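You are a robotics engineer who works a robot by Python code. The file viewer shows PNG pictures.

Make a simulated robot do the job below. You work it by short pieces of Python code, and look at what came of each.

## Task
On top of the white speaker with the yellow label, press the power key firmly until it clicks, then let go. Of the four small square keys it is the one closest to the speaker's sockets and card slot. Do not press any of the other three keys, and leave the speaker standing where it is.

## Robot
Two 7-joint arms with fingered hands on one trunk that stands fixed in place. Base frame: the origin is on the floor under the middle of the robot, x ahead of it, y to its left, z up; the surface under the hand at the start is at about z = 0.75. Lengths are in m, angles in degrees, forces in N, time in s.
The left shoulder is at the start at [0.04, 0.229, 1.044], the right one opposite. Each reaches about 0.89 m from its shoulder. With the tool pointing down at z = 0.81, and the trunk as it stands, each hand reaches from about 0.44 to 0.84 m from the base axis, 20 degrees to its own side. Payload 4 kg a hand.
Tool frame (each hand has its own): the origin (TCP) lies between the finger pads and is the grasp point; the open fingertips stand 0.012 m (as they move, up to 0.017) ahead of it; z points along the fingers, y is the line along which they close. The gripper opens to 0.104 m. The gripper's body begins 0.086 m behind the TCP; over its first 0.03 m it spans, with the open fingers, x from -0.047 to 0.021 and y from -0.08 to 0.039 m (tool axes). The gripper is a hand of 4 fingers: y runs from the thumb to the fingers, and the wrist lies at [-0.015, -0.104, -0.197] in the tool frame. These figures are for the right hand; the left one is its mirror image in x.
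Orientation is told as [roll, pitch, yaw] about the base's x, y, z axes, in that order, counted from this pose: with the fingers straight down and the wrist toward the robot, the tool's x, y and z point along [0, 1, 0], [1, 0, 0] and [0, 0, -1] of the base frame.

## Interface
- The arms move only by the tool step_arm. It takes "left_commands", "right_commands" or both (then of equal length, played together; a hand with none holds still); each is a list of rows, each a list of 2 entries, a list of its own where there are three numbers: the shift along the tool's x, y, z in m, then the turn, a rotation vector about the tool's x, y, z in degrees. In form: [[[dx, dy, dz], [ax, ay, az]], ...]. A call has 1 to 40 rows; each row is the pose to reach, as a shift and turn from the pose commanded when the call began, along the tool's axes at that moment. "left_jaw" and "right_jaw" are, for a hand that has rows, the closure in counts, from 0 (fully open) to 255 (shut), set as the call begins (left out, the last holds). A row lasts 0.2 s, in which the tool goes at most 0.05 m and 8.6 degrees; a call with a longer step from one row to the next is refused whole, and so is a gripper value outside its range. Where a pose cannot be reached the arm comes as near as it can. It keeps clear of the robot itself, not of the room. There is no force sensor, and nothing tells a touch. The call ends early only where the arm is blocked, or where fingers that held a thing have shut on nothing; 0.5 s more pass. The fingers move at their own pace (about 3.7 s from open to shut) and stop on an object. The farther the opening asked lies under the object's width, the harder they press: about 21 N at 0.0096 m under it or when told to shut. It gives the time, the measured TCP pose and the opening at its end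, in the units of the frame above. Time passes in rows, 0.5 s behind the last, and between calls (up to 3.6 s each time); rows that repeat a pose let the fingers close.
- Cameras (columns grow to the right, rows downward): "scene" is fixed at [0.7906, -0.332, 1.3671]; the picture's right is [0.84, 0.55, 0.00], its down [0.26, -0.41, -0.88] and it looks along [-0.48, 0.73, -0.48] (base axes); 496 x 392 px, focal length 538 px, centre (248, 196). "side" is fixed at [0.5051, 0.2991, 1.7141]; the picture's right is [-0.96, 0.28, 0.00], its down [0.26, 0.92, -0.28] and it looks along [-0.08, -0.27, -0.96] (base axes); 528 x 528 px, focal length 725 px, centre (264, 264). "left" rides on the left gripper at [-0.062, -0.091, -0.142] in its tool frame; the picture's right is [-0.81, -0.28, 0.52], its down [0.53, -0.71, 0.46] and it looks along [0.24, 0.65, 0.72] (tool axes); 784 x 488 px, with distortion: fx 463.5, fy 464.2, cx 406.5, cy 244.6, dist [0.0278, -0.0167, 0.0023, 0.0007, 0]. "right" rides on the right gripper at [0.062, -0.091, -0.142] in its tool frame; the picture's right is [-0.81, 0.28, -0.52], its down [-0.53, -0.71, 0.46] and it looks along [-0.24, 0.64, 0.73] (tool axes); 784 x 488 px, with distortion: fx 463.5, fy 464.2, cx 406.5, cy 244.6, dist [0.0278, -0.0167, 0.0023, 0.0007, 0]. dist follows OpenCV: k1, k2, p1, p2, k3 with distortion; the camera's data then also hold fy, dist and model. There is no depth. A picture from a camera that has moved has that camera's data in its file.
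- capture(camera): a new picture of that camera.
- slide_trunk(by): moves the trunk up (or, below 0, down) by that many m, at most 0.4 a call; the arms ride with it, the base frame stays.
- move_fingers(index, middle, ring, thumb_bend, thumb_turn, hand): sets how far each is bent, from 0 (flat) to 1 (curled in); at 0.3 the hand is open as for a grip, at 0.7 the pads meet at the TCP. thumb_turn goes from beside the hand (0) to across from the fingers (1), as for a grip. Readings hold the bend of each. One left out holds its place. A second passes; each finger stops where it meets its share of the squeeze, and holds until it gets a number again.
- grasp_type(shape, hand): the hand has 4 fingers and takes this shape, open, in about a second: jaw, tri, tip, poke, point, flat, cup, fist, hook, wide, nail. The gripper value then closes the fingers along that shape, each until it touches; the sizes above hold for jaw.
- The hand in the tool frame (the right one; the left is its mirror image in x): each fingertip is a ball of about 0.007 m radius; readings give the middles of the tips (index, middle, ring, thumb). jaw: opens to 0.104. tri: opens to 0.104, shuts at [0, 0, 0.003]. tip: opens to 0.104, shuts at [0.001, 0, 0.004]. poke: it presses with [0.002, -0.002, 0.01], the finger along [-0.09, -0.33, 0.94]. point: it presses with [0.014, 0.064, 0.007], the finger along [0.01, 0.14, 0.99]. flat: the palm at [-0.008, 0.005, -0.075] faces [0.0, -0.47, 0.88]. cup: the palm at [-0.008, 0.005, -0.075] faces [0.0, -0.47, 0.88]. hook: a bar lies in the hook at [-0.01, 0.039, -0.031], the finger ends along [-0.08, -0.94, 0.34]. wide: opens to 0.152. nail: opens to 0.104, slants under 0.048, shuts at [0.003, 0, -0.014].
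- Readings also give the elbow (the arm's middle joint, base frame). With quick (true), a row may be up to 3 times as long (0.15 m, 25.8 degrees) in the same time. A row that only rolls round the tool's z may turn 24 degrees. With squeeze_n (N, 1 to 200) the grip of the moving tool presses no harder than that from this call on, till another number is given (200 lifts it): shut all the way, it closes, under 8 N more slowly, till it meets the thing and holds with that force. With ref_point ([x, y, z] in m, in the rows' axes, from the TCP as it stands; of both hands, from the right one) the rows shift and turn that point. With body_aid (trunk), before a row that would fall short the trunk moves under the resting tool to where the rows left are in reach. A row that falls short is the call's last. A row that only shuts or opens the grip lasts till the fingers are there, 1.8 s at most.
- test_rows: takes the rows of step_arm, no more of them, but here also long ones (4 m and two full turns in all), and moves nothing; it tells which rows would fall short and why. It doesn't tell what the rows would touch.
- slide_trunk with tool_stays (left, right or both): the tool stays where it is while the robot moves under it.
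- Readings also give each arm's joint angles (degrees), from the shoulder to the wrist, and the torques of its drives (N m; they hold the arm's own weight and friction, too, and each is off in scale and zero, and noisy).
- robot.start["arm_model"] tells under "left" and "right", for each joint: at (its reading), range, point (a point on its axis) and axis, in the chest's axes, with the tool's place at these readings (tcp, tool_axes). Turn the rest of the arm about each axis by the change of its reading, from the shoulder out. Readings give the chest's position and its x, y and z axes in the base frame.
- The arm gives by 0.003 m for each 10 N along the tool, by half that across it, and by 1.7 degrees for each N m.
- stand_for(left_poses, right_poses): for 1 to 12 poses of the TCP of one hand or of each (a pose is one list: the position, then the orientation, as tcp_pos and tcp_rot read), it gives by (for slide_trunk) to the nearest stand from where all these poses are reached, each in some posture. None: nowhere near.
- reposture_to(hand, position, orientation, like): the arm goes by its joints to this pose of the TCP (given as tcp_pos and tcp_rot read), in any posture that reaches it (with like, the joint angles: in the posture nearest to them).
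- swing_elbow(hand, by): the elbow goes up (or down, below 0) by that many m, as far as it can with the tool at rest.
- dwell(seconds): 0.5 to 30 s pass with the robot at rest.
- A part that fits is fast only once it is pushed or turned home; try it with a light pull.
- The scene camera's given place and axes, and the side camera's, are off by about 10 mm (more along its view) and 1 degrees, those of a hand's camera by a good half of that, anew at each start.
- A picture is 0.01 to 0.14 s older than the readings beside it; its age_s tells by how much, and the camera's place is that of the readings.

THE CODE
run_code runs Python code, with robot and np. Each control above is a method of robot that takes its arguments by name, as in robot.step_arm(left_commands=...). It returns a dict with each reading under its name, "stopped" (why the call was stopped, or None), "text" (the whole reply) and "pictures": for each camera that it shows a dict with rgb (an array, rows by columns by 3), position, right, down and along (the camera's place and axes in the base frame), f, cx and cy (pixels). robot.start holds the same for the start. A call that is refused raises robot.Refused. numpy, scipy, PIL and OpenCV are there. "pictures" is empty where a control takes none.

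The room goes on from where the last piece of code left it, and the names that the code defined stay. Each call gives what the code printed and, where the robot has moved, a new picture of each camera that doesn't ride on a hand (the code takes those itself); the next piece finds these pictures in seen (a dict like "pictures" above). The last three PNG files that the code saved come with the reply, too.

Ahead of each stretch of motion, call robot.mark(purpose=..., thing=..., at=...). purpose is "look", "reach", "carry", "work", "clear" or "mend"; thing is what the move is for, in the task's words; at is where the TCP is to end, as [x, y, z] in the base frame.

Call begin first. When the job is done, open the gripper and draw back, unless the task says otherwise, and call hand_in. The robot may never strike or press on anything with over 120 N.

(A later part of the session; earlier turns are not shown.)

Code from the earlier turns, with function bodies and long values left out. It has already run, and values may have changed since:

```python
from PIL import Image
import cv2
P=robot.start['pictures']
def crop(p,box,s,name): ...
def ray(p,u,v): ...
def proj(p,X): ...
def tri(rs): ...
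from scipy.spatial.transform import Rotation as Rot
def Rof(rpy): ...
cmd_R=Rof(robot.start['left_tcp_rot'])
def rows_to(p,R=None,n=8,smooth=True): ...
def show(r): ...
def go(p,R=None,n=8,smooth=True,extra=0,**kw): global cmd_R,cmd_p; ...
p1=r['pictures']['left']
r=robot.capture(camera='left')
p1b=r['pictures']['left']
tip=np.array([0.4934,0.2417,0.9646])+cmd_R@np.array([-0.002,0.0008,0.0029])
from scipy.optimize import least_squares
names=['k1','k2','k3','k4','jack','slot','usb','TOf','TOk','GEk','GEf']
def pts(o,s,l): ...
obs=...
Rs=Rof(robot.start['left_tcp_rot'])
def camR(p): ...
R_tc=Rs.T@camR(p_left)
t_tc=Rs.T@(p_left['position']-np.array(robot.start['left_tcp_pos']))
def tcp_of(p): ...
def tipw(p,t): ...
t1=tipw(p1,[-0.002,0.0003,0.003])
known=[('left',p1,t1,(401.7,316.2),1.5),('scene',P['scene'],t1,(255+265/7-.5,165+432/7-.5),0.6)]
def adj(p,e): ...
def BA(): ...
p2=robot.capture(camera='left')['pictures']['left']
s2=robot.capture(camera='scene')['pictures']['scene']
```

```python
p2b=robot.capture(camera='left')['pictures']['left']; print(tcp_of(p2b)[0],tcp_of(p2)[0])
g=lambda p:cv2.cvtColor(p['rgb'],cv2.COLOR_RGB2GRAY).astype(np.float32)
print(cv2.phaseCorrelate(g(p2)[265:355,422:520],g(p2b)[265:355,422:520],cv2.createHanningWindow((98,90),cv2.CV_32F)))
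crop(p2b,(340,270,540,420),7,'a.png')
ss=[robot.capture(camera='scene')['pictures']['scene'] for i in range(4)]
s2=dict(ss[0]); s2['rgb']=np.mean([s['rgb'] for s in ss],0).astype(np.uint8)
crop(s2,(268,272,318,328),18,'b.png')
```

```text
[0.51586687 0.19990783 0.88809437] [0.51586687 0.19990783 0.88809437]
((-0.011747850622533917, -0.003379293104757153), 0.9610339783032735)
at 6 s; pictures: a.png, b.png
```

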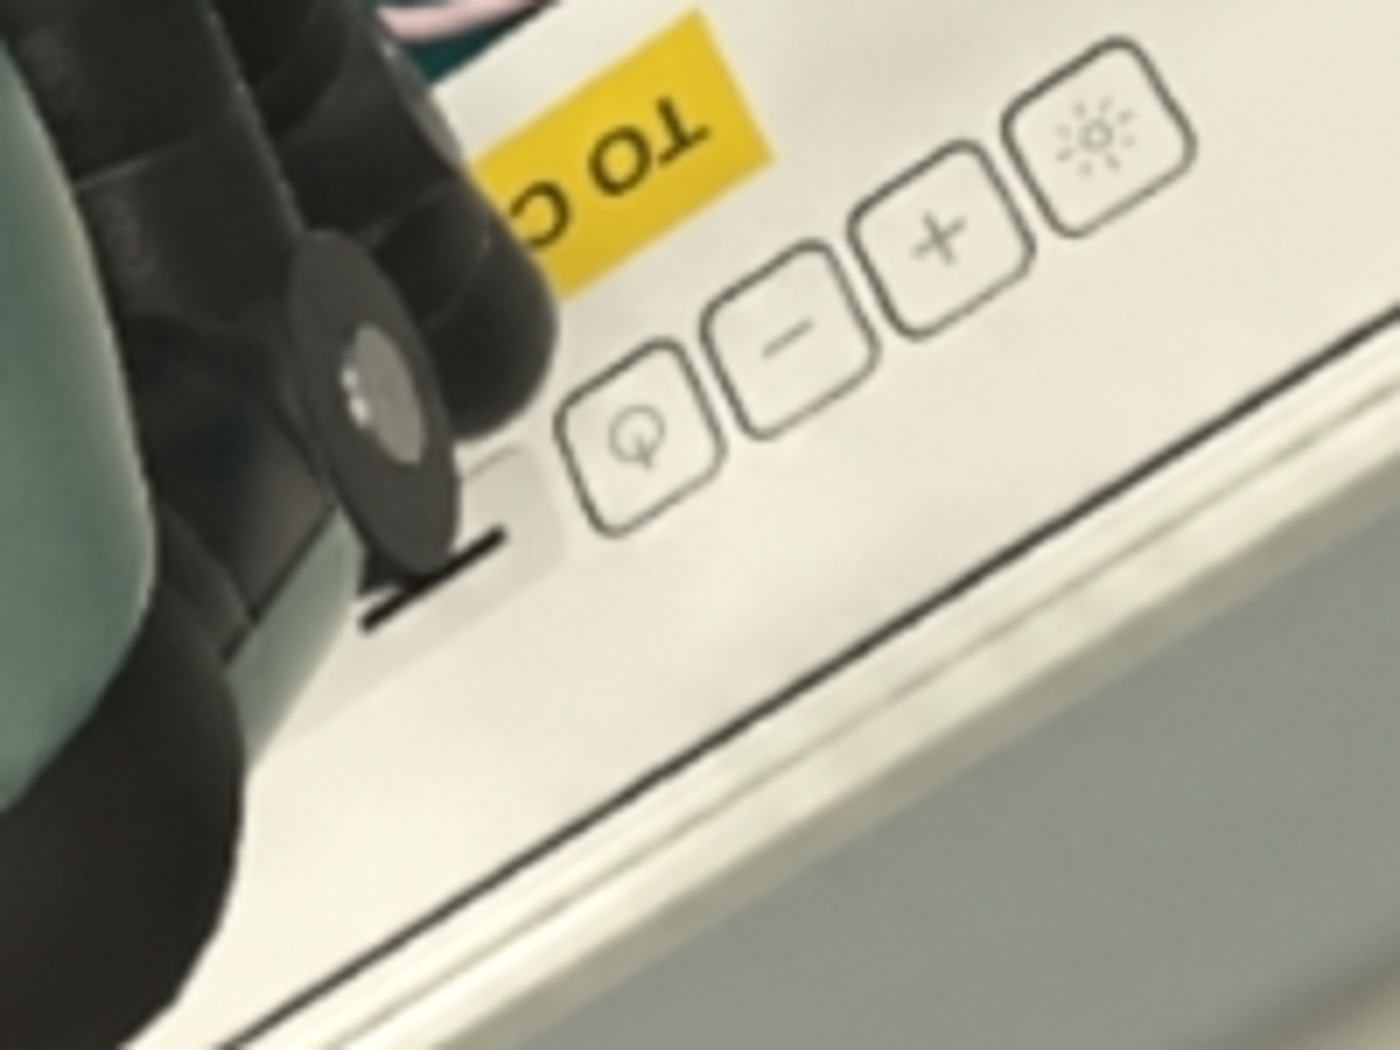

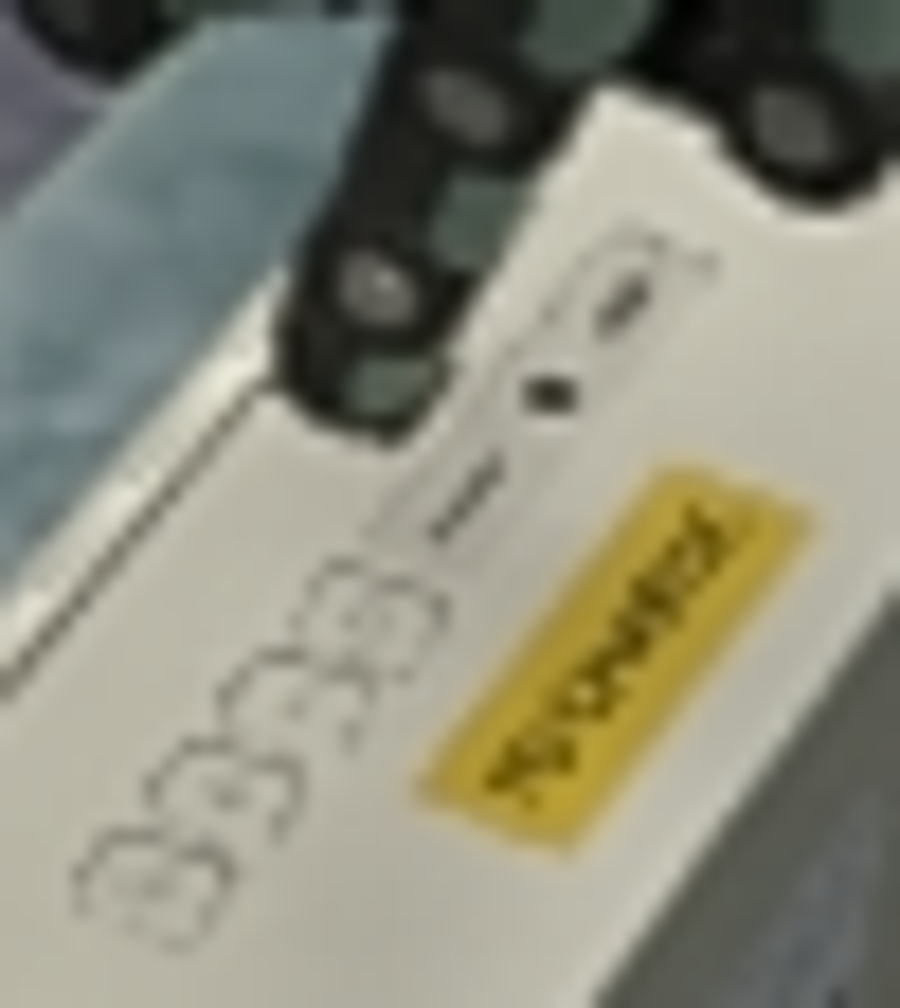

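```python
N_=(None,None)
obs.append(('left',p2,pts((340,270),7,[(639,437),(789,339),(940,239),(1097,137),N_,(432,581),N_,(699,6),(776,159),N_,N_])))
t2=tipw(p2,[-0.002,0.0003,0.003])
known=[('left',p2,t2,(340+440/7-.5,270+325/7-.5),1.5),known[1],('scene',P['scene'],t2,(268+362/18-.5,272+350/18-.5),0.4)]
x=BA(); print('tip',t2)
E=x[:18].reshape(3,6); print(x[41:].reshape(-1,6).round(4))
q=adj(p2,E[0]+x[41:].reshape(-1,6)[-1]); print(proj(q,[t2[0],t2[1],x[40]]),obs[-1][2]['k1'])
print(robot.test_rows(left_commands=[[[0,0,0],[0,0,0]]])['text'])
print(robot.test_rows(left_commands=[[[0,0,0.035],[0,0,0]]])['text'])
```

```text
cost 17.851447908637557 144
[[ 0.0021  0.0031 -0.0103  0.0003 -0.0011 -0.0025]
 [ 0.0042  0.0015  0.0044 -0.0026 -0.0034 -0.0207]
 [ 0.0025  0.0018 -0.0029 -0.0082  0.0083 -0.0011]]
{'k1': [0.5179, 0.1981], 'k2': [0.5185, 0.1864], 'k3': [0.5191, 0.1747], 'k4': [0.5197, 0.1628], 'jack': [0.516, 0.2305], 'slot': [0.5167, 0.2152], 'usb': [0.5152, 0.2438], 'TOf': [0.5443, 0.183], 'TOk': [0.5306, 0.1825], 'GEk': [0.5281, 0.2283], 'GEf': [0.5418, 0.229]} 0.8587512200091033 sd [0.00053307 0.00071564] 0.0008160823718634174
left [-0.14557646  0.2015199 ]
scene [-0.704083    0.18964866]
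scene [ 0.24876319 -0.06195991]
tip [0.51616776 0.19791813 0.88508794]
[[ 0.     -0.0001 -0.      0.0001  0.     -0.0003]
 [-0.0003 -0.0004  0.0001  0.0006 -0.0005  0.0001]
 [ 0.0003  0.0004 -0.0002 -0.0007  0.0004  0.0001]]
[432.37963317 335.06750176] (430.7857142857143, 331.92857142857144)
every row is in reach
left fingertips at the last pose, as now bent (base frame): [[0.515, 0.198, 0.885], [0.511, 0.208, 0.935], [0.507, 0.224, 0.943], [0.511, 0.193, 0.929]]
every row is in reach
left fingertips at the last pose, as now bent (base frame): [[0.515, 0.198, 0.85], [0.511, 0.209, 0.9], [0.507, 0.225, 0.908], [0.511, 0.194, 0.894]]
at 6 s; pictures: scene, side
```

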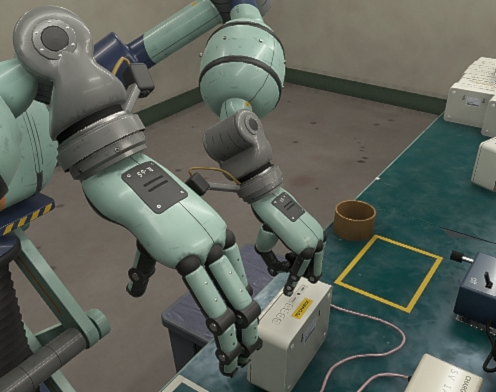

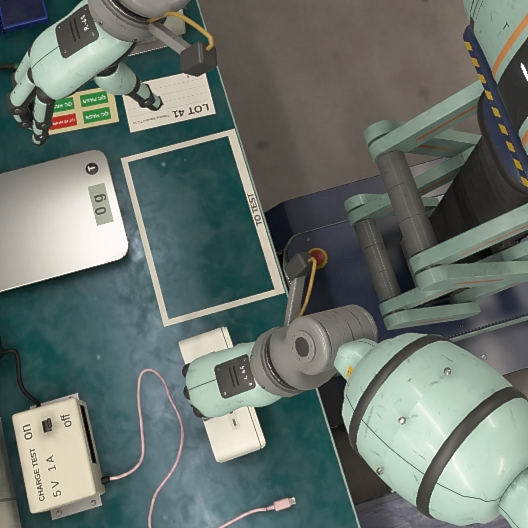

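```python
robot.mark(purpose="reach",thing="power key of the white speaker with the yellow label",at=[0.5187,0.200,0.870])
r3=go([0.5187,0.200,0.870],n=4)
p3=robot.capture(camera='left')['pictures']['left']; print(tcp_of(p3)[0])
crop(p3,(340,250,540,400),7,'a.png')
s3=robot.capture(camera='scene')['pictures']['scene']
crop(s3,(268,272,318,328),18,'b.png')
t3=tipw(p3,[-0.002,0.0003,0.003]); print(t3)
```

```text
stopped None
time_s 7.2
left_tcp_pos [0.5155, 0.2019, 0.8702]
left_tcp_rot [0.1, 0.0, 0.0]
left_bend [0.71, 0.93, 0.95, 1.0, 1.0]
left_fingertips [[-0.002, 0.0008, 0.0029], [0.0089, -0.0031, -0.0468], [0.025, -0.0064, -0.0555], [-0.0064, -0.0023, -0.0411]]
left_joint angles [-44.6, 136.2, 40.4, 125.4, 65.5, -51.6, 87.6]
left_joint torques [15.95, 5.31, 7.12, -2.68, -0.73, 0.09, 0.22]
chest position [0.014, 0.0005, 1.0433]
[0.51683414 0.1997733  0.87014046]
[0.51712896 0.19777599 0.86713831]
at 7 s; pictures: scene, side, a.png, b.png
```

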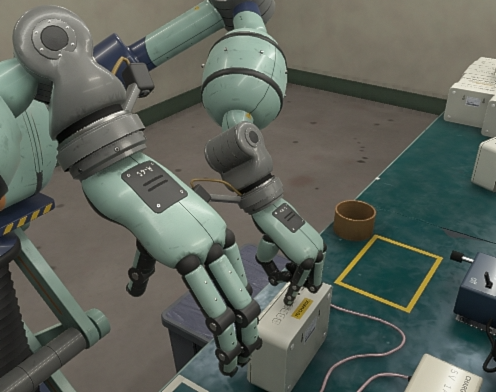

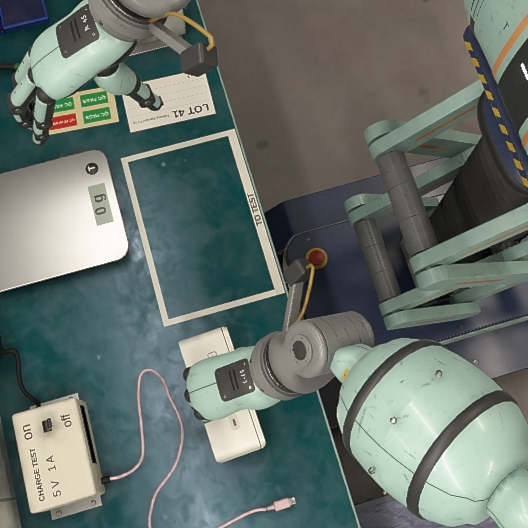

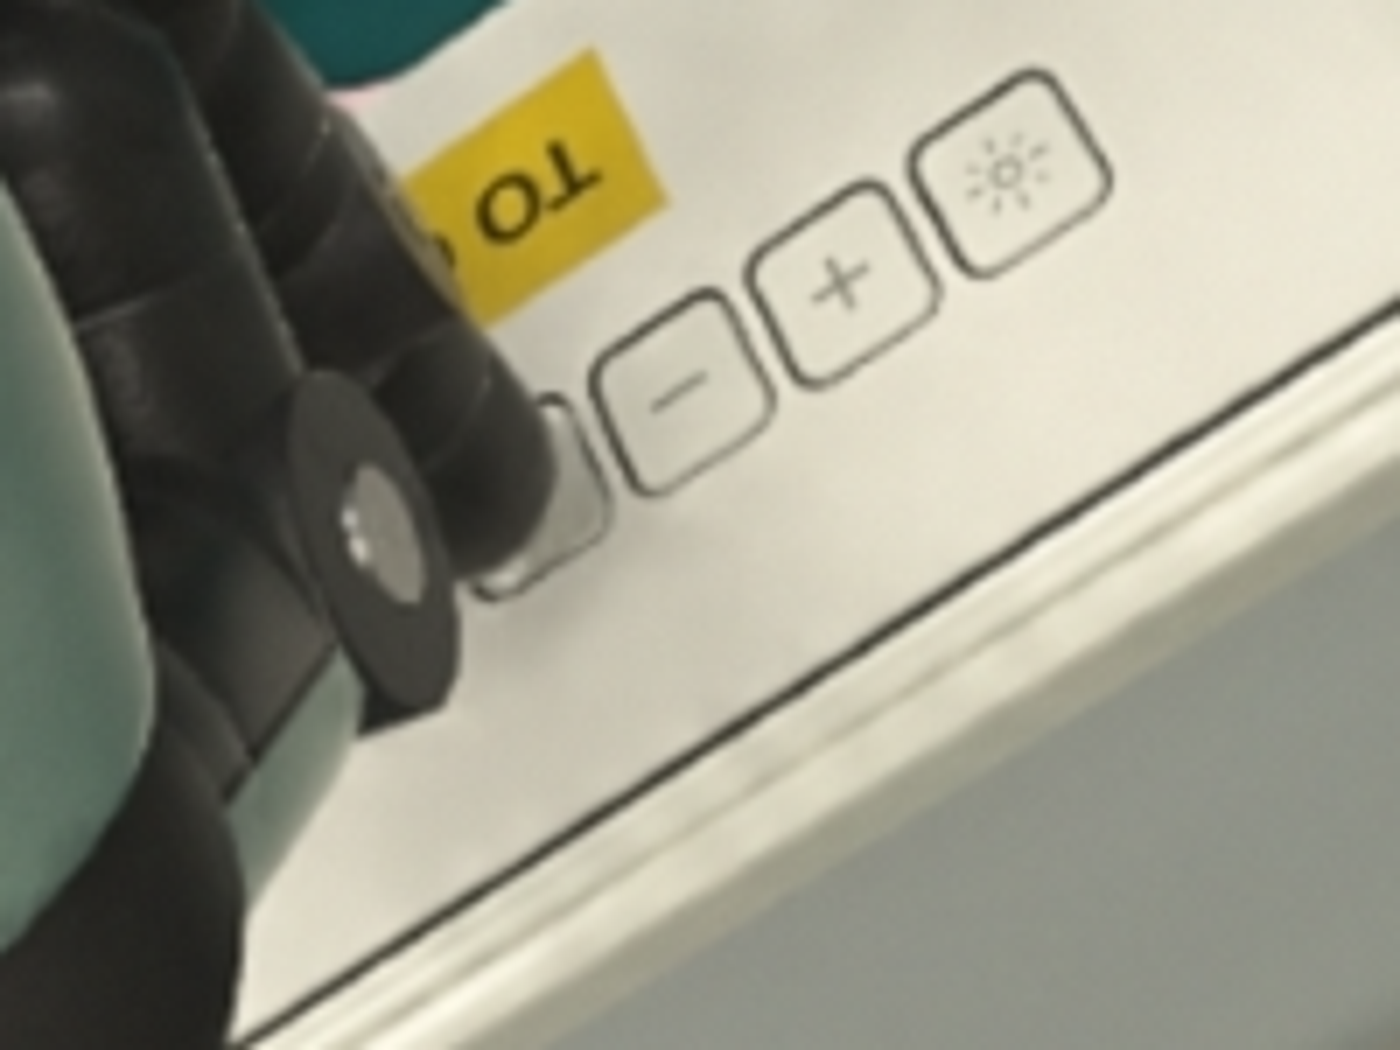

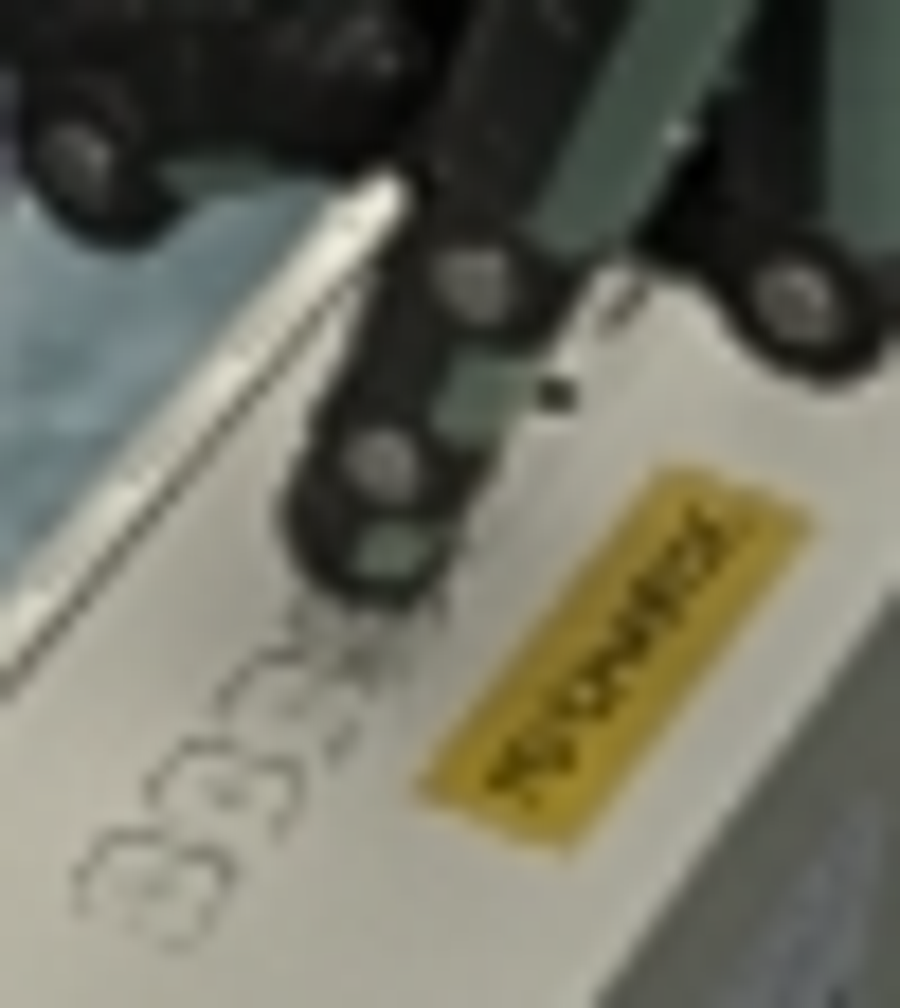

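```python
robot.mark(purpose="work",thing="power key of the white speaker with the yellow label",at=[0.519,0.2002,0.8635])
r4=go([0.519,0.2002,0.8635],n=3,smooth=False)
p4=robot.capture(camera='left')['pictures']['left']; print(tcp_of(p4)[0])
crop(p4,(340,250,540,400),7,'a.png')
s4=robot.capture(camera='scene')['pictures']['scene']
crop(s4,(268,272,318,328),18,'b.png')
M=robot.start['arm_model']['left']
def jac(q):
    R=np.eye(3); t=np.zeros(3); ax=[];pt=[]
    for a0,a,p,w in zip(M['at'],q,M['point'],M['axis']):
        p=np.array(p);w=np.array(w); ax.append(R@w); pt.append(R@p+t)
        Q=Rot.from_rotvec(w*np.radians(a-a0)).as_matrix(); t=t+R@(p-Q@p); R=R@Q
    T=R@np.array(M['tcp'])+t
    return np.array([np.cross(a,T-p) for a,p in zip(ax,pt)]),T
J,T=jac(r4['left_joint angles']); print(J.round(3))
dt=np.array(r4['left_joint torques'])-np.array(r3['left_joint torques']); print(dt,np.linalg.lstsq(J,dt,rcond=None)[0])
```

```text
stopped None
time_s 8.3
left_tcp_pos [0.5178, 0.2011, 0.8678]
left_tcp_rot [0.0, -0.4, 0.0]
left_bend [0.72, 0.93, 0.95, 1.0, 1.0]
left_fingertips [[-0.002, -0.0002, 0.0028], [0.0089, -0.0031, -0.0468], [0.025, -0.0064, -0.0555], [-0.0064, -0.0023, -0.0411]]
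left_joint angles [-45.2, 136.2, 40.4, 125.2, 64.5, -51.4, 88.2]
left_joint torques [11.99, 5.59, 4.86, -0.53, 0.08, 0.2, 0.21]
chest position [0.0136, 0.0003, 1.0434]
[0.51862413 0.20174074 0.86831177]
[[ 0.162  0.     0.468]
 [-0.02  -0.212 -0.02 ]
 [ 0.098 -0.323  0.338]
 [-0.393 -0.191 -0.171]
 [-0.144 -0.027 -0.08 ]
 [-0.003 -0.22   0.015]
 [ 0.012 -0.035  0.009]]
[-3.96  0.28 -2.26  2.15  0.81  0.11 -0.01] [-1.46886667 -1.19118961 -7.7541498 ]
at 8 s; pictures: scene, side, a.png, b.png
```

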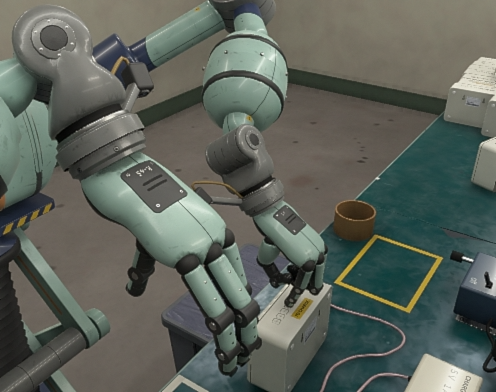

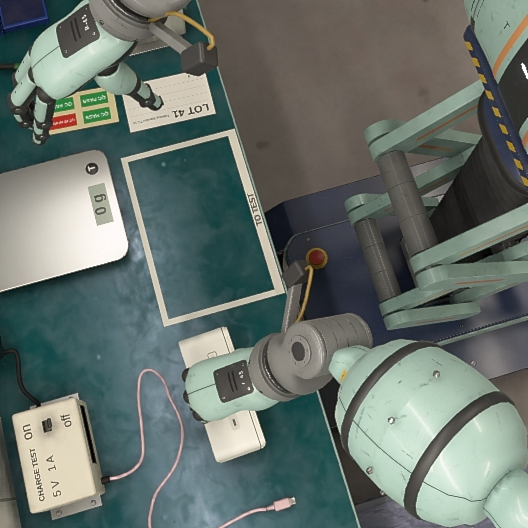

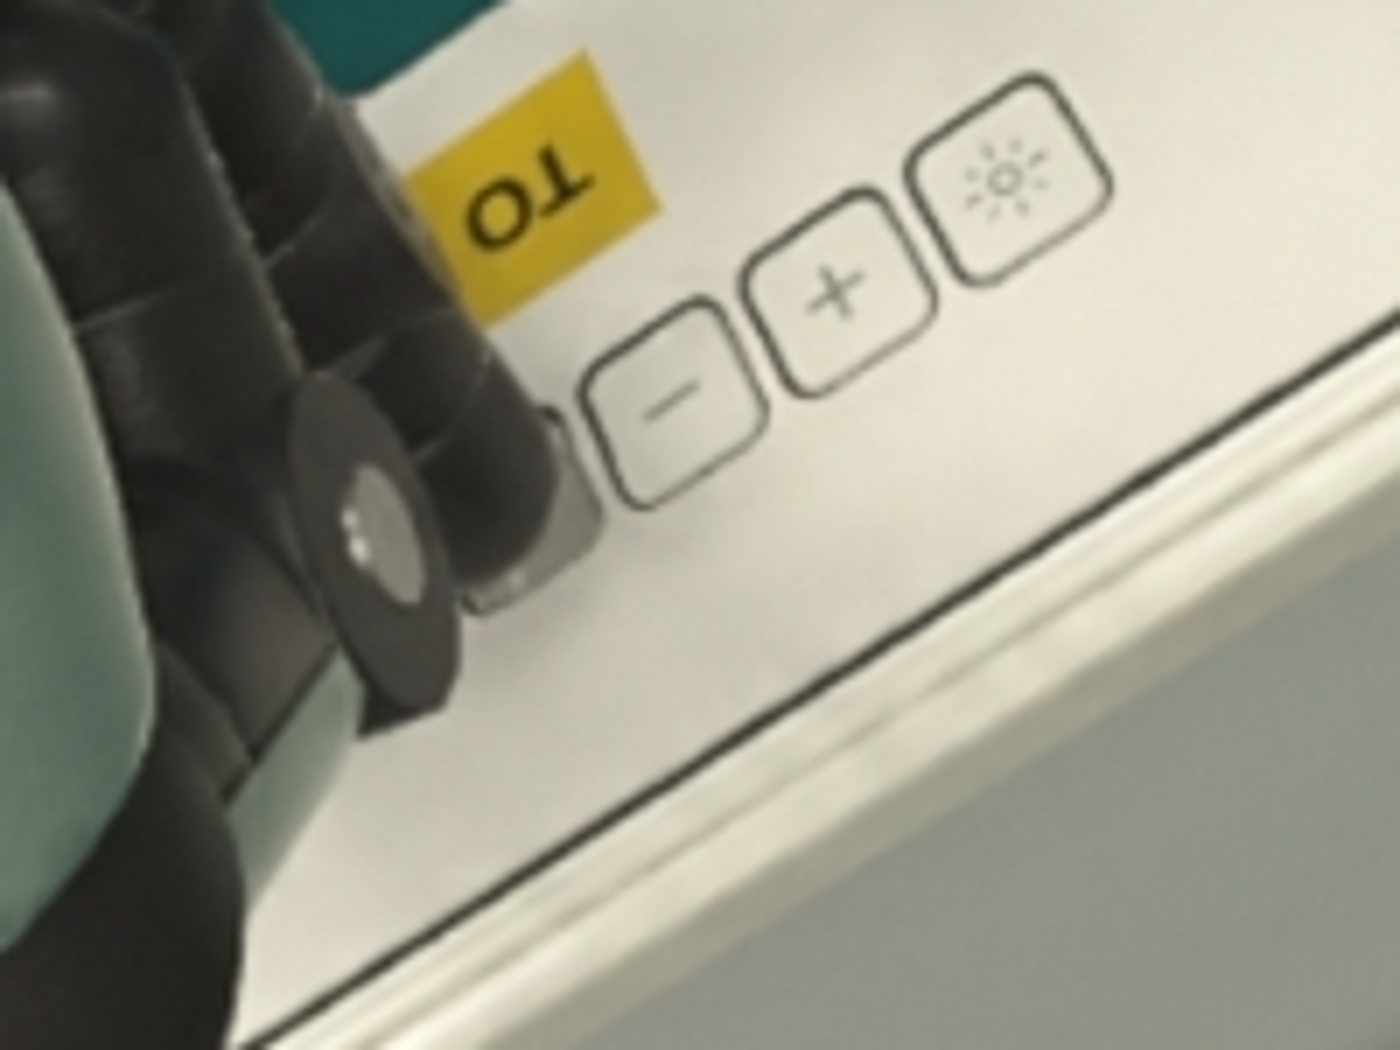

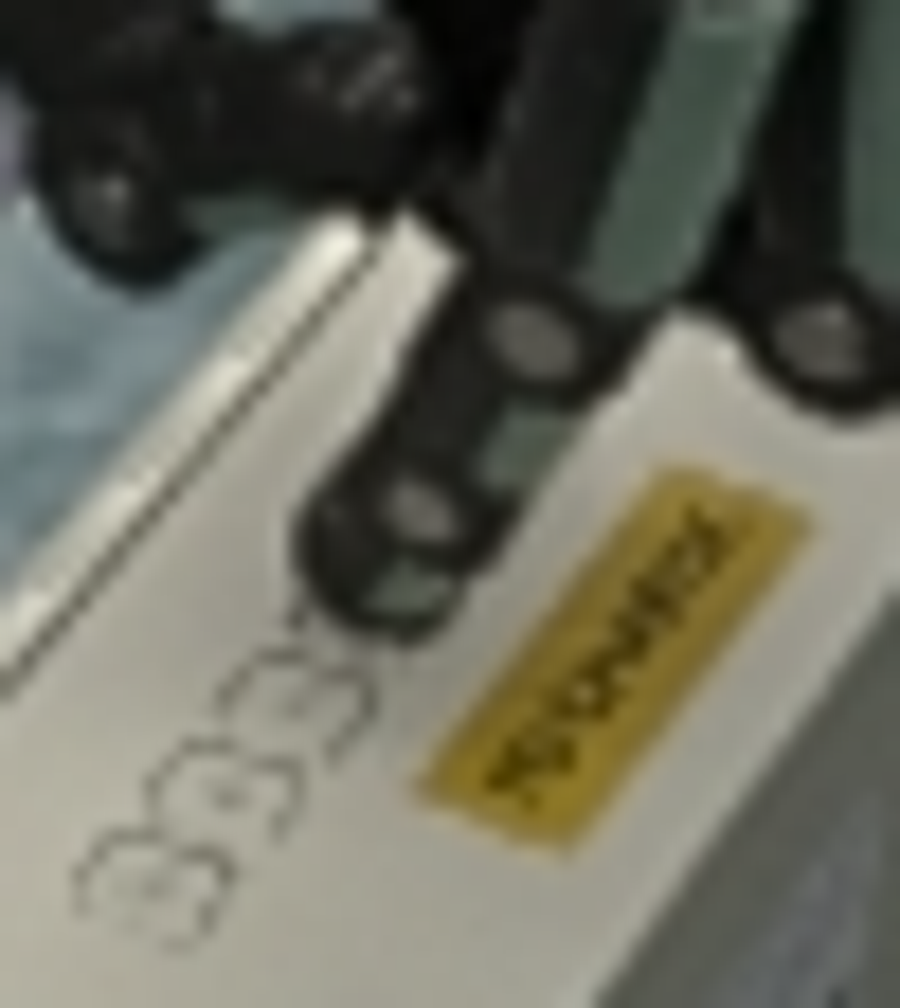

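```python
def avg(cam,n=4):
    ps=[robot.capture(camera=cam)['pictures'][cam] for i in range(n)]
    q=dict(ps[-1]); q['rgb']=np.mean([s['rgb'] for s in ps],0).astype(np.uint8); return q
robot.mark(purpose="work",thing="power key of the white speaker with the yellow label",at=[0.5186,0.2002,0.8605])
r5=go([0.5186,0.2002,0.8605],n=2,smooth=False)
p5=robot.capture(camera='left')['pictures']['left']; print(tcp_of(p5)[0])
dt=np.array(r5['left_joint torques'])-np.array(r3['left_joint torques']); print(dt,np.linalg.lstsq(J,dt,rcond=None)[0])
ims=[np.array(Image.fromarray(p['rgb']).crop((398,285,456,345)).resize((580,600),Image.BICUBIC)) for p in (p3,p4,p5)]
Image.fromarray(np.hstack(ims)).save('a.png')
Image.fromarray(p5['rgb']).save('c.png')
s5=robot.capture(camera='scene')['pictures']['scene']
crop(s5,(268,272,318,328),18,'b.png')
```

```text
stopped None
time_s 8.9
left_tcp_pos [0.5179, 0.201, 0.8676]
left_tcp_rot [0.0, -0.5, 0.1]
left_bend [0.72, 0.93, 0.95, 1.0, 1.0]
left_fingertips [[-0.0021, -0.0004, 0.0009], [0.0089, -0.0031, -0.0468], [0.025, -0.0064, -0.0555], [-0.0064, -0.0023, -0.0411]]
left_joint angles [-45.4, 136.3, 40.4, 125.1, 64.0, -51.4, 88.6]
left_joint torques [10.07, 5.6, 3.93, 1.3, 0.75, 0.69, 0.17]
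chest position [0.0133, 0.0001, 1.0419]
[0.51934157 0.20163702 0.86676378]
[-5.88  0.29 -3.19  3.98  1.48  0.6  -0.05] [ -4.25642283  -2.27733567 -10.80794923]
at 9 s; pictures: scene, side, a.png, c.png, b.png
```

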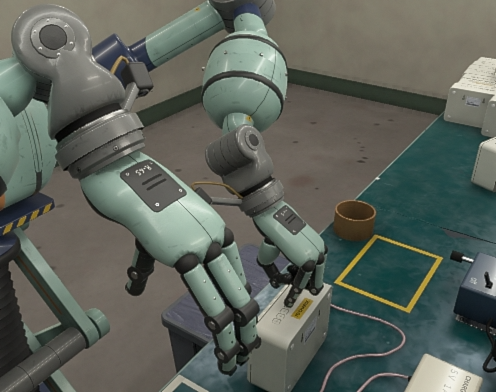

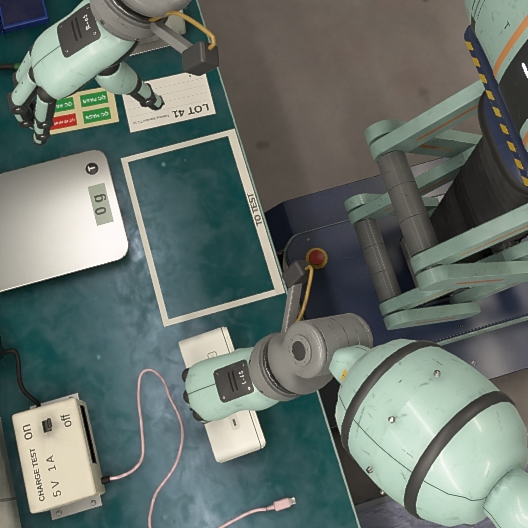

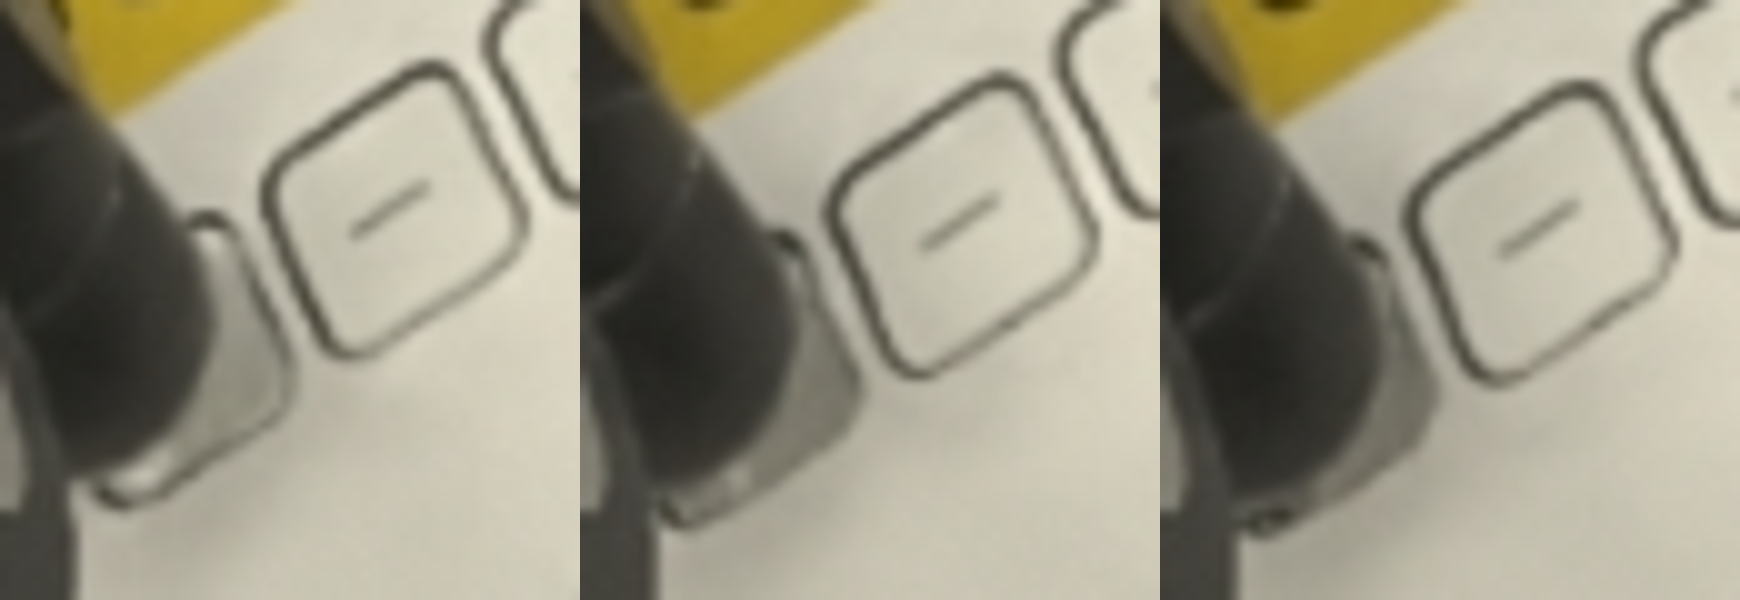

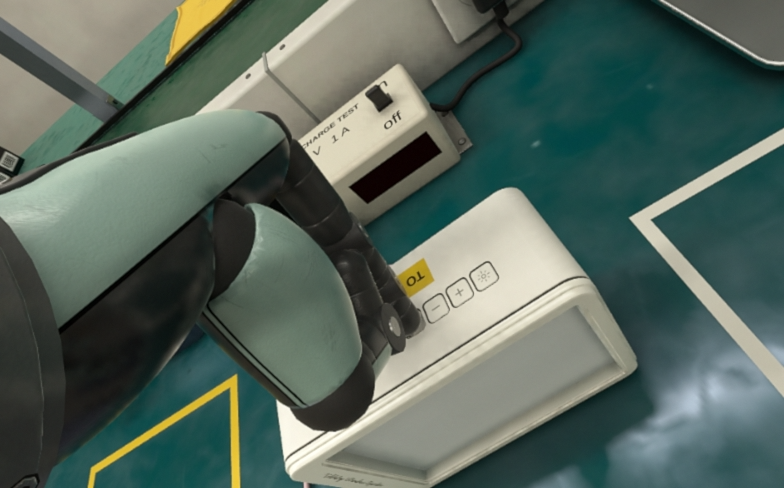

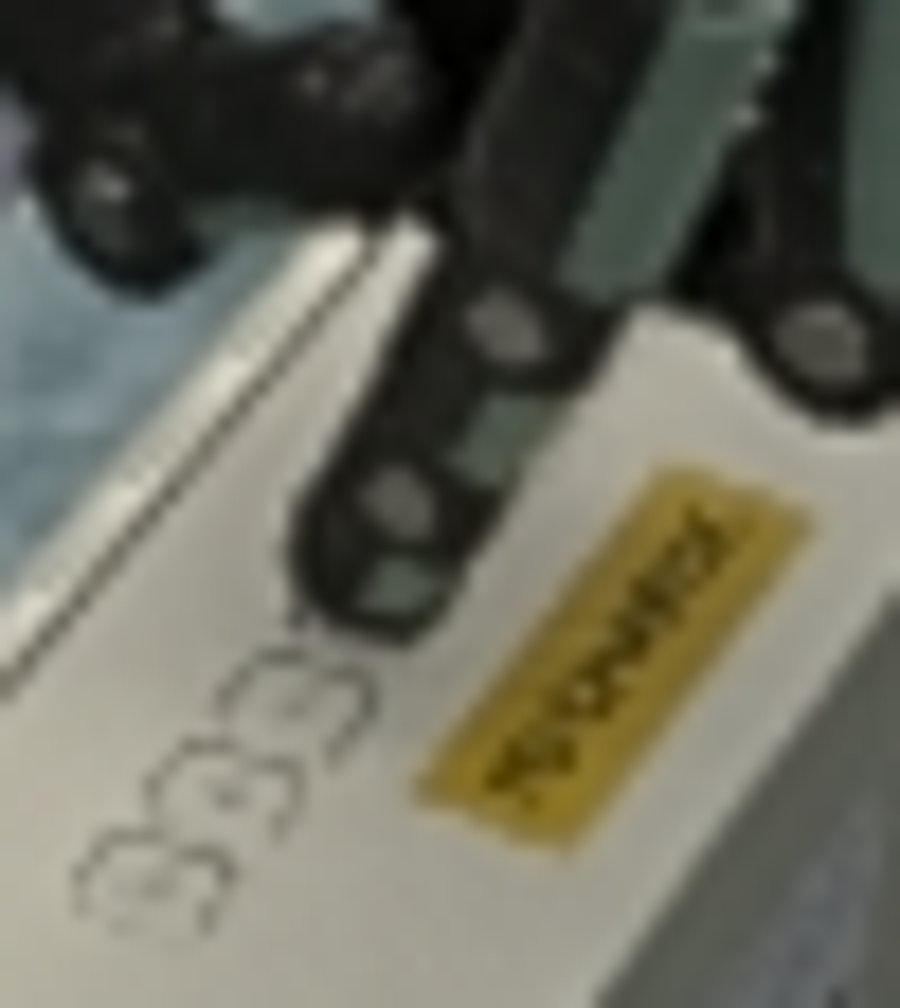

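```python
def align(pa,pb):
    m=np.zeros((488,784),np.uint8); cv2.fillPoly(m,[np.array([[424,298],[420,285],[412,270],[425,252],[500,255],[505,290],[435,328]])],255)
    W=np.eye(2,3,dtype=np.float32)
    x0,y0,x1,y1=424,252,505,325
    W[0,2]=x0;W[1,2]=y0
    _,W=cv2.findTransformECC(g(pa)[y0:y1,x0:x1],g(pb),W,cv2.MOTION_AFFINE,(3,200,1e-7),None,3)
    W[:,2]-=W[:,:2]@np.array([x0,y0]); return W
ims=[]
for p in (p3,p4,p5):
    W=align(p4,p); s=16
    A=np.vstack([W,[0,0,1]])@np.array([[1/s,0,400],[0,1/s,298],[0,0,1]])
    im=cv2.warpAffine(g(p),A[:2],(36*s,46*s),flags=cv2.INTER_LANCZOS4|cv2.WARP_INVERSE_MAP)
    ims.append(np.clip(im/np.median(im[-100:,-100:])*235,0,255).astype(np.uint8))
Image.fromarray(np.hstack(ims)).save('a.png')
```

```text
at 9 s; pictures: a.png
```

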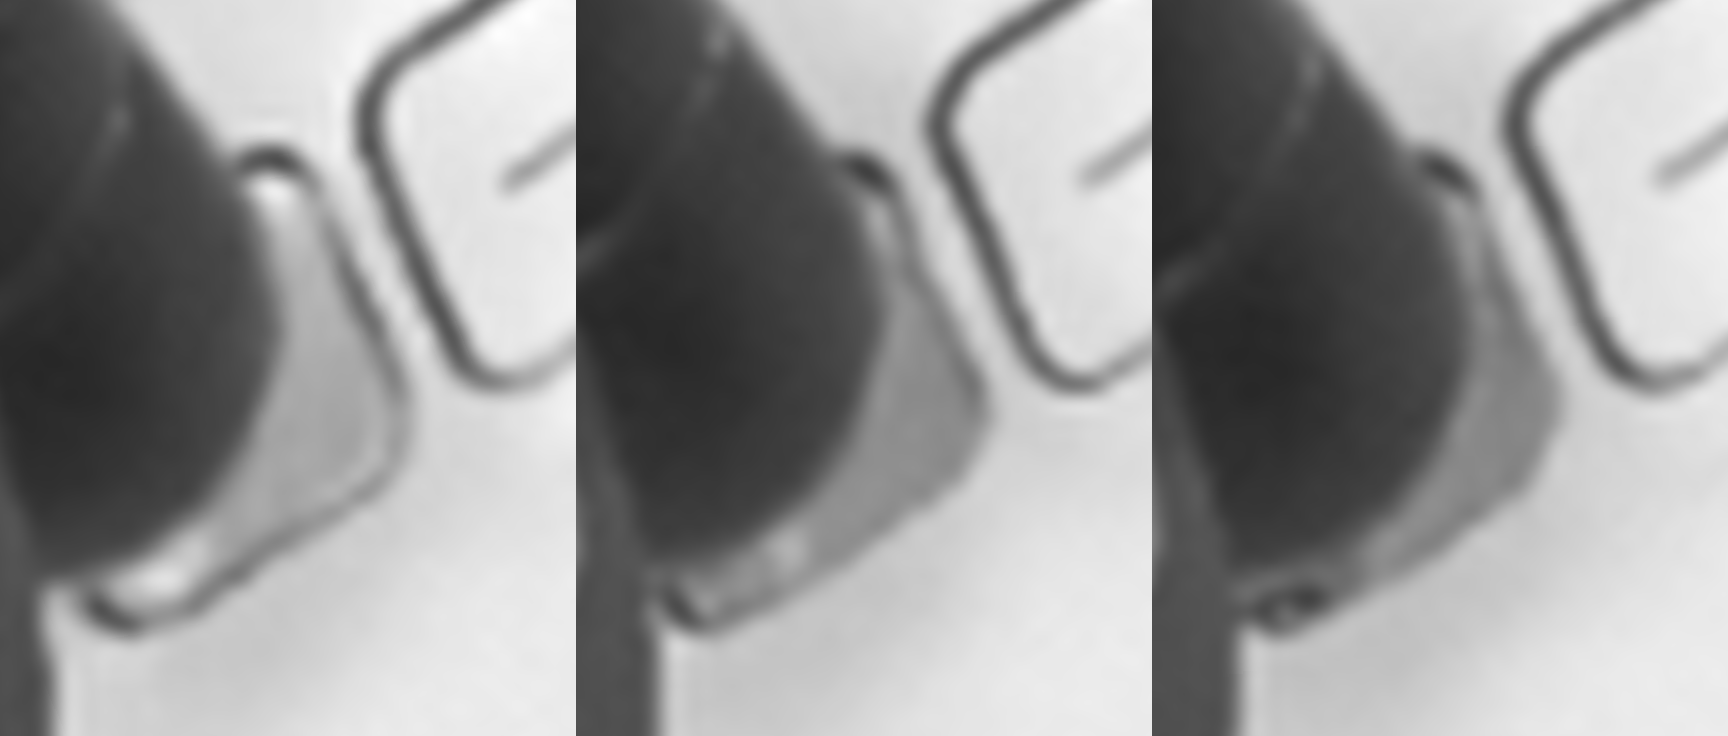

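```python
sd5=avg('side'); sc5=avg('scene'); p5a=avg('left')
def cr(p,box,s): 
    im=Image.fromarray(p['rgb']).crop(box); return np.array(im.resize((im.width*s,im.height*s),Image.BICUBIC))
Image.fromarray(np.hstack([cr(p,(200,405,275,470),10) for p in (P['side'],sd5)])).save('a.png')
Image.fromarray(np.hstack([cr(p,(250,270,340,392),8) for p in (P['scene'],sc5)])).save('b.png')
Image.fromarray(cr(p5a,(385,290,450,355),14)).save('c.png')
for a,b,(x0,y0,x1,y1) in [(P['side'],sd5,(205,425,270,468)),(s3,sc5,(297,308,335,350))]:
    W=np.eye(2,3,dtype=np.float32);W[0,2]=x0;W[1,2]=y0
    c,W=cv2.findTransformECC(g(a)[y0:y1,x0:x1],g(b),W,cv2.MOTION_TRANSLATION,(3,200,1e-7),None,1); print(c,W[:,2]-[x0,y0])
```

```text
0.9934571854425752 [0.08380127 0.12167358]
0.9966846911063173 [0.00363159 0.03710938]
at 9 s; pictures: a.png, b.png, c.png
```

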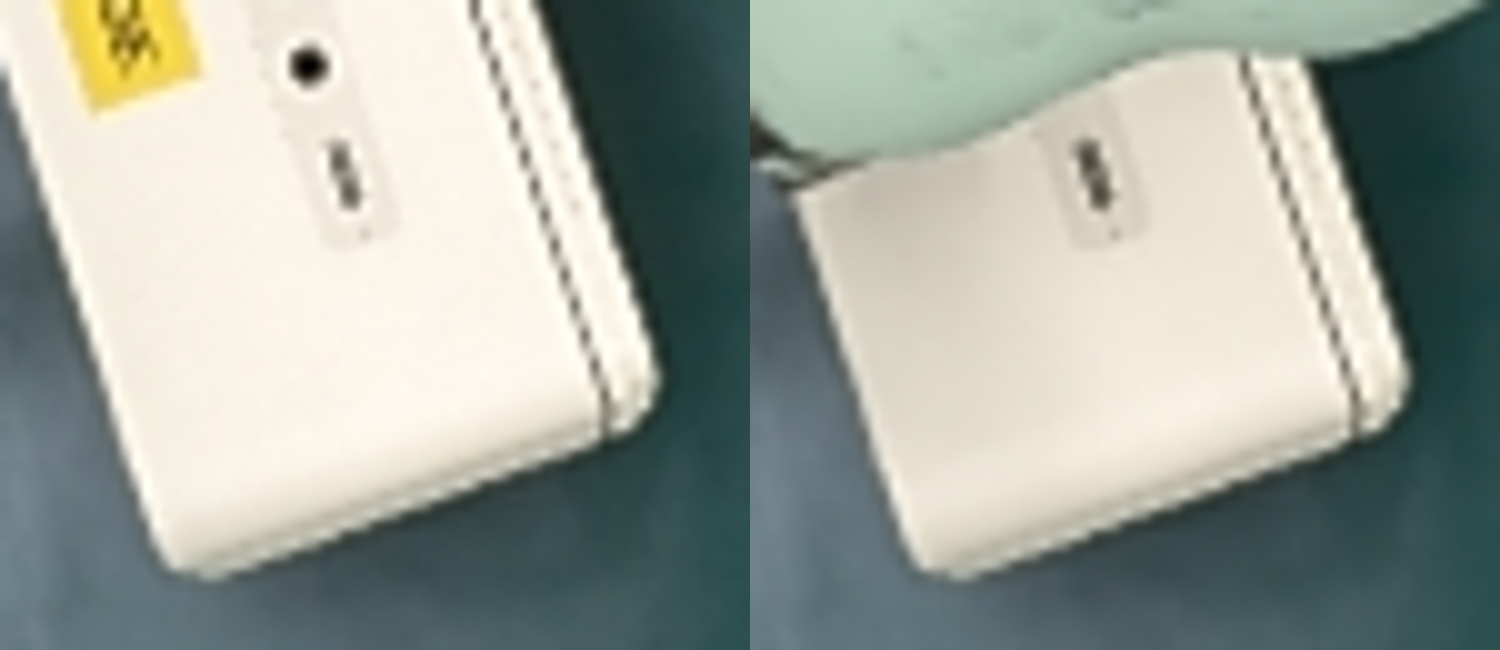

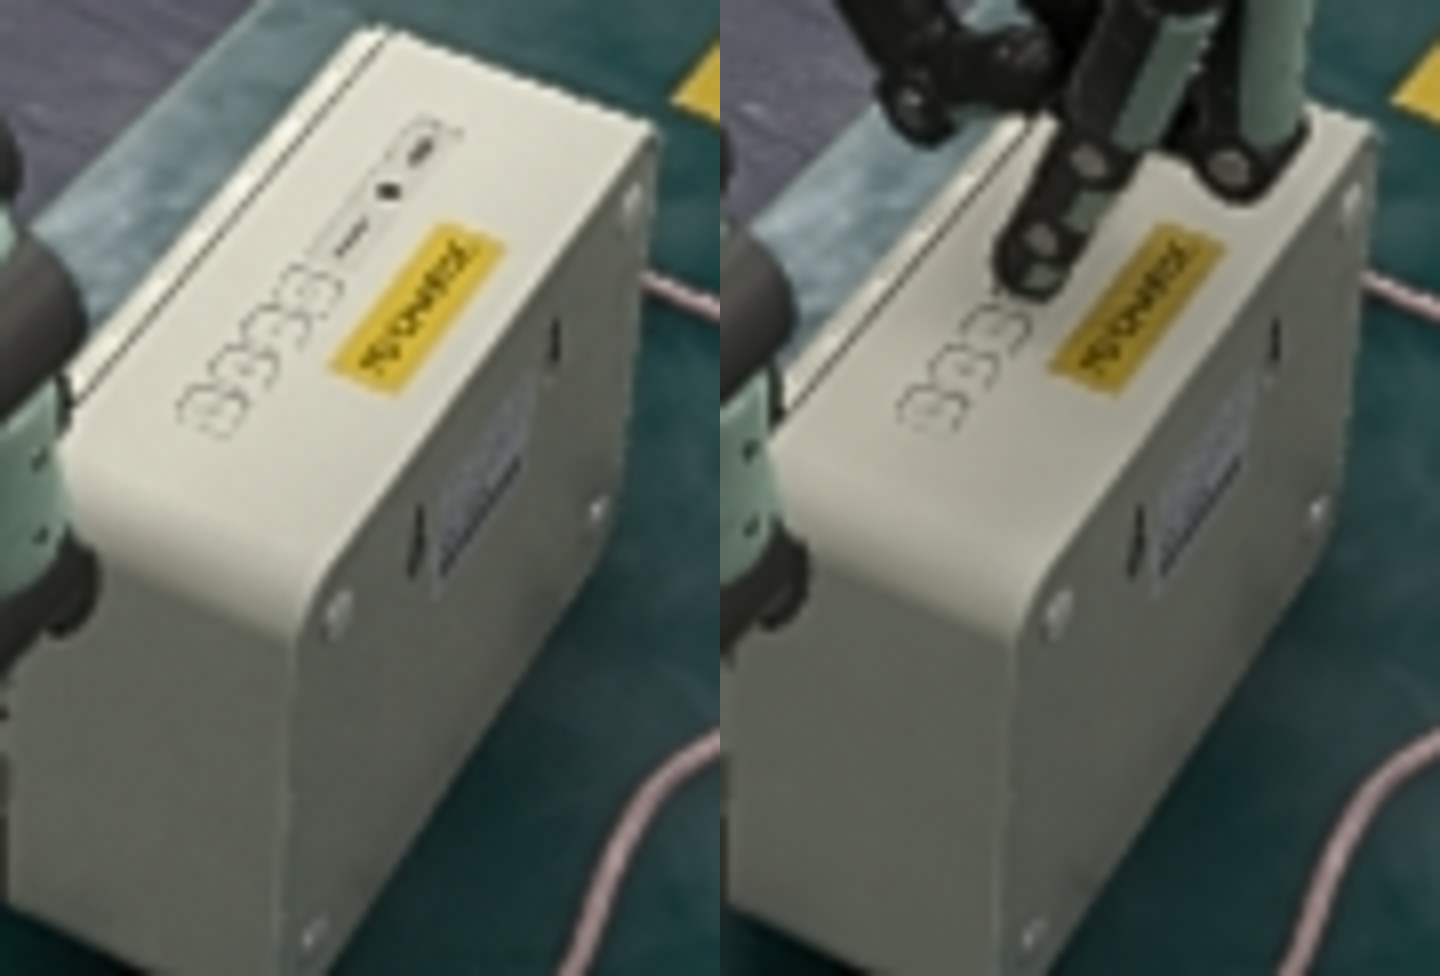

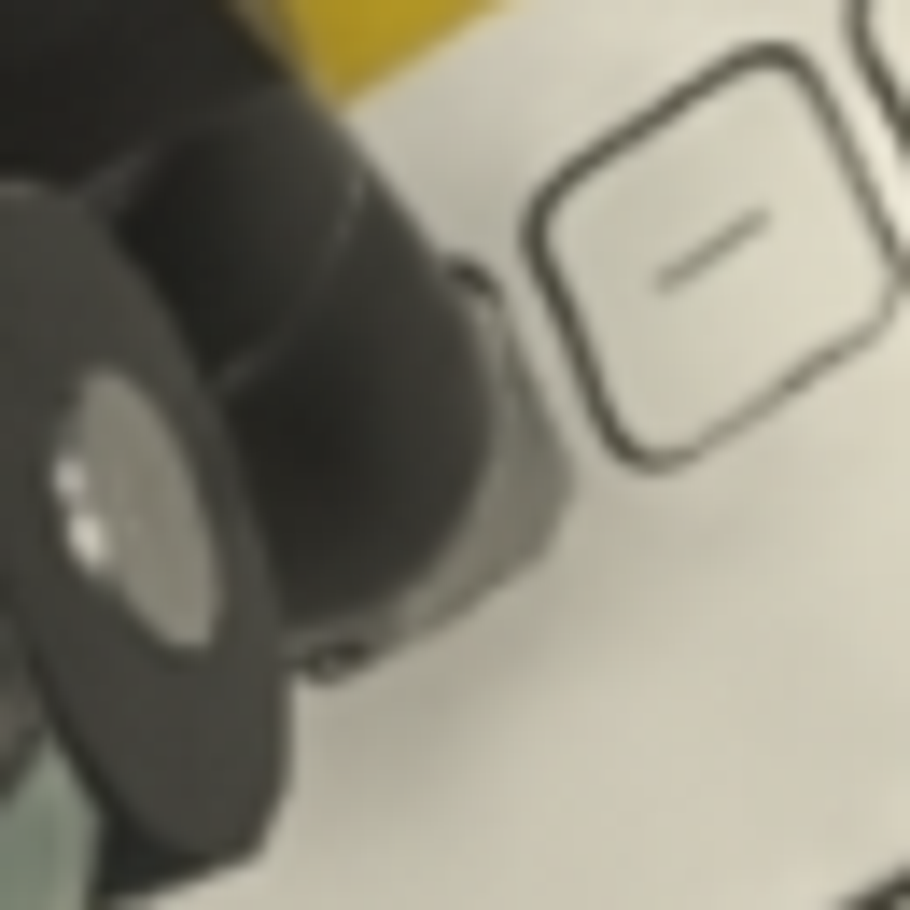

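```python
from scipy.ndimage import map_coordinates
o3=pts((340,250),7,[N_,(680,392),(841,284),(1007,173),N_,N_,N_,(595,45),(670,205),N_,N_])
obs=obs[:5]; obs.append(('left',p3,o3))
for p in (p4,p5a):
    W=align(p3,p); obs.append(('left',p,{n:tuple(W@np.array([*uv,1])) for n,uv in o3.items()}))
x=BA(); E=x[:18].reshape(3,6); NN=x[41:].reshape(-1,6); K1=np.array([*x[18:20],x[40]])
for p,n in zip((p2,p3,p4,p5a),NN[2:]):
    G=g(p); c=np.array([402.5,316.5]); ed=[]
    for a in np.radians(np.arange(-25,75,4)):
        rr=np.arange(12,21,.1); v=map_coordinates(G,[c[1]+rr*np.sin(a),c[0]+rr*np.cos(a)],order=3); d=np.gradient(v)
        i=[k for k in range(1,len(d)-1) if d[k]>=d[k-1] and d[k]>d[k+1] and d[k]>1.0]
        if i: ed.append(c+rr[i[0]]*np.array([np.cos(a),np.sin(a)]))
    q=adj(p,E[0]+n); D=np.array([ray(q,*e)[1] for e in ed]); o=q['position']
    t=tipw(p,[-0.002,0.0003,0.003]); L=np.linalg.norm(t-o)
    s=least_squares(lambda X:np.r_[(np.linalg.norm(np.cross(D,X-o),axis=1)-0.007)*1e4,(np.linalg.norm(X-o)-L)*1e4],t,loss='soft_l1',x_scale=.001)
    d=(s.x-o)/L
    print('centre rel key mm',((s.x-K1)*1e3).round(2),'rms',s.fun.std().round(2),[((o+d*(K1[2]+.007-dep-o[2])/d[2]-K1)*1e3).round(2) for dep in (0.0005,0.0015)])
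q=adj(p2,E[0]+NN[2])
for uv in [(600,365),(700,380),(675,505),(575,480)]:
    o,d=ray(q,340+uv[0]/7-.5,270+uv[1]/7-.5); print(((o+d*(K1[2]-o[2])/d[2]-K1)*1e3).round(1))
```

```text
cost 24.14795656732706 192
[[ 0.0023  0.0031 -0.0106  0.0003 -0.0018 -0.0022]
 [ 0.0041  0.0016  0.0041 -0.0025 -0.0033 -0.0206]
 [ 0.0025  0.0017 -0.0034 -0.0082  0.0084 -0.0011]]
{'k1': [0.5179, 0.1981], 'k2': [0.5185, 0.1863], 'k3': [0.5191, 0.1746], 'k4': [0.5197, 0.1629], 'jack': [0.516, 0.2306], 'slot': [0.5167, 0.2152], 'usb': [0.5151, 0.2438], 'TOf': [0.5444, 0.183], 'TOk': [0.5305, 0.1825], 'GEk': [0.5281, 0.2284], 'GEf': [0.5418, 0.2291]} 0.8587192374682122 sd [0.00051079 0.00065701] 0.000765235593154232
left [-0.15738534  0.1679439 ]
scene [-0.70908785  0.20401364]
scene [ 0.24692793 -0.06702432]
centre rel key mm [-2.27 -0.08 26.08] rms 0.71 [array([11.13,  8.31,  6.5 ]), array([11.81,  8.74,  5.5 ])]
centre rel key mm [-0.75  0.79  8.93] rms 0.92 [array([0.91, 1.83, 6.5 ]), array([1.59, 2.26, 5.5 ])]
centre rel key mm [0.6  1.32 6.18] rms 1.04 [array([0.38, 1.19, 6.5 ]), array([1.07, 1.62, 5.5 ])]
centre rel key mm [1.21 1.58 4.69] rms 1.77 [array([-0.03,  0.8 ,  6.5 ]), array([0.65, 1.23, 5.5 ])]
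[6.2 0.8 0. ]
[ 1.3 -5.3  0. ]
[-5.5 -0.7  0. ]
[-0.3  5.2  0. ]
at 9 s; pictures: none, as the robot has not moved
```

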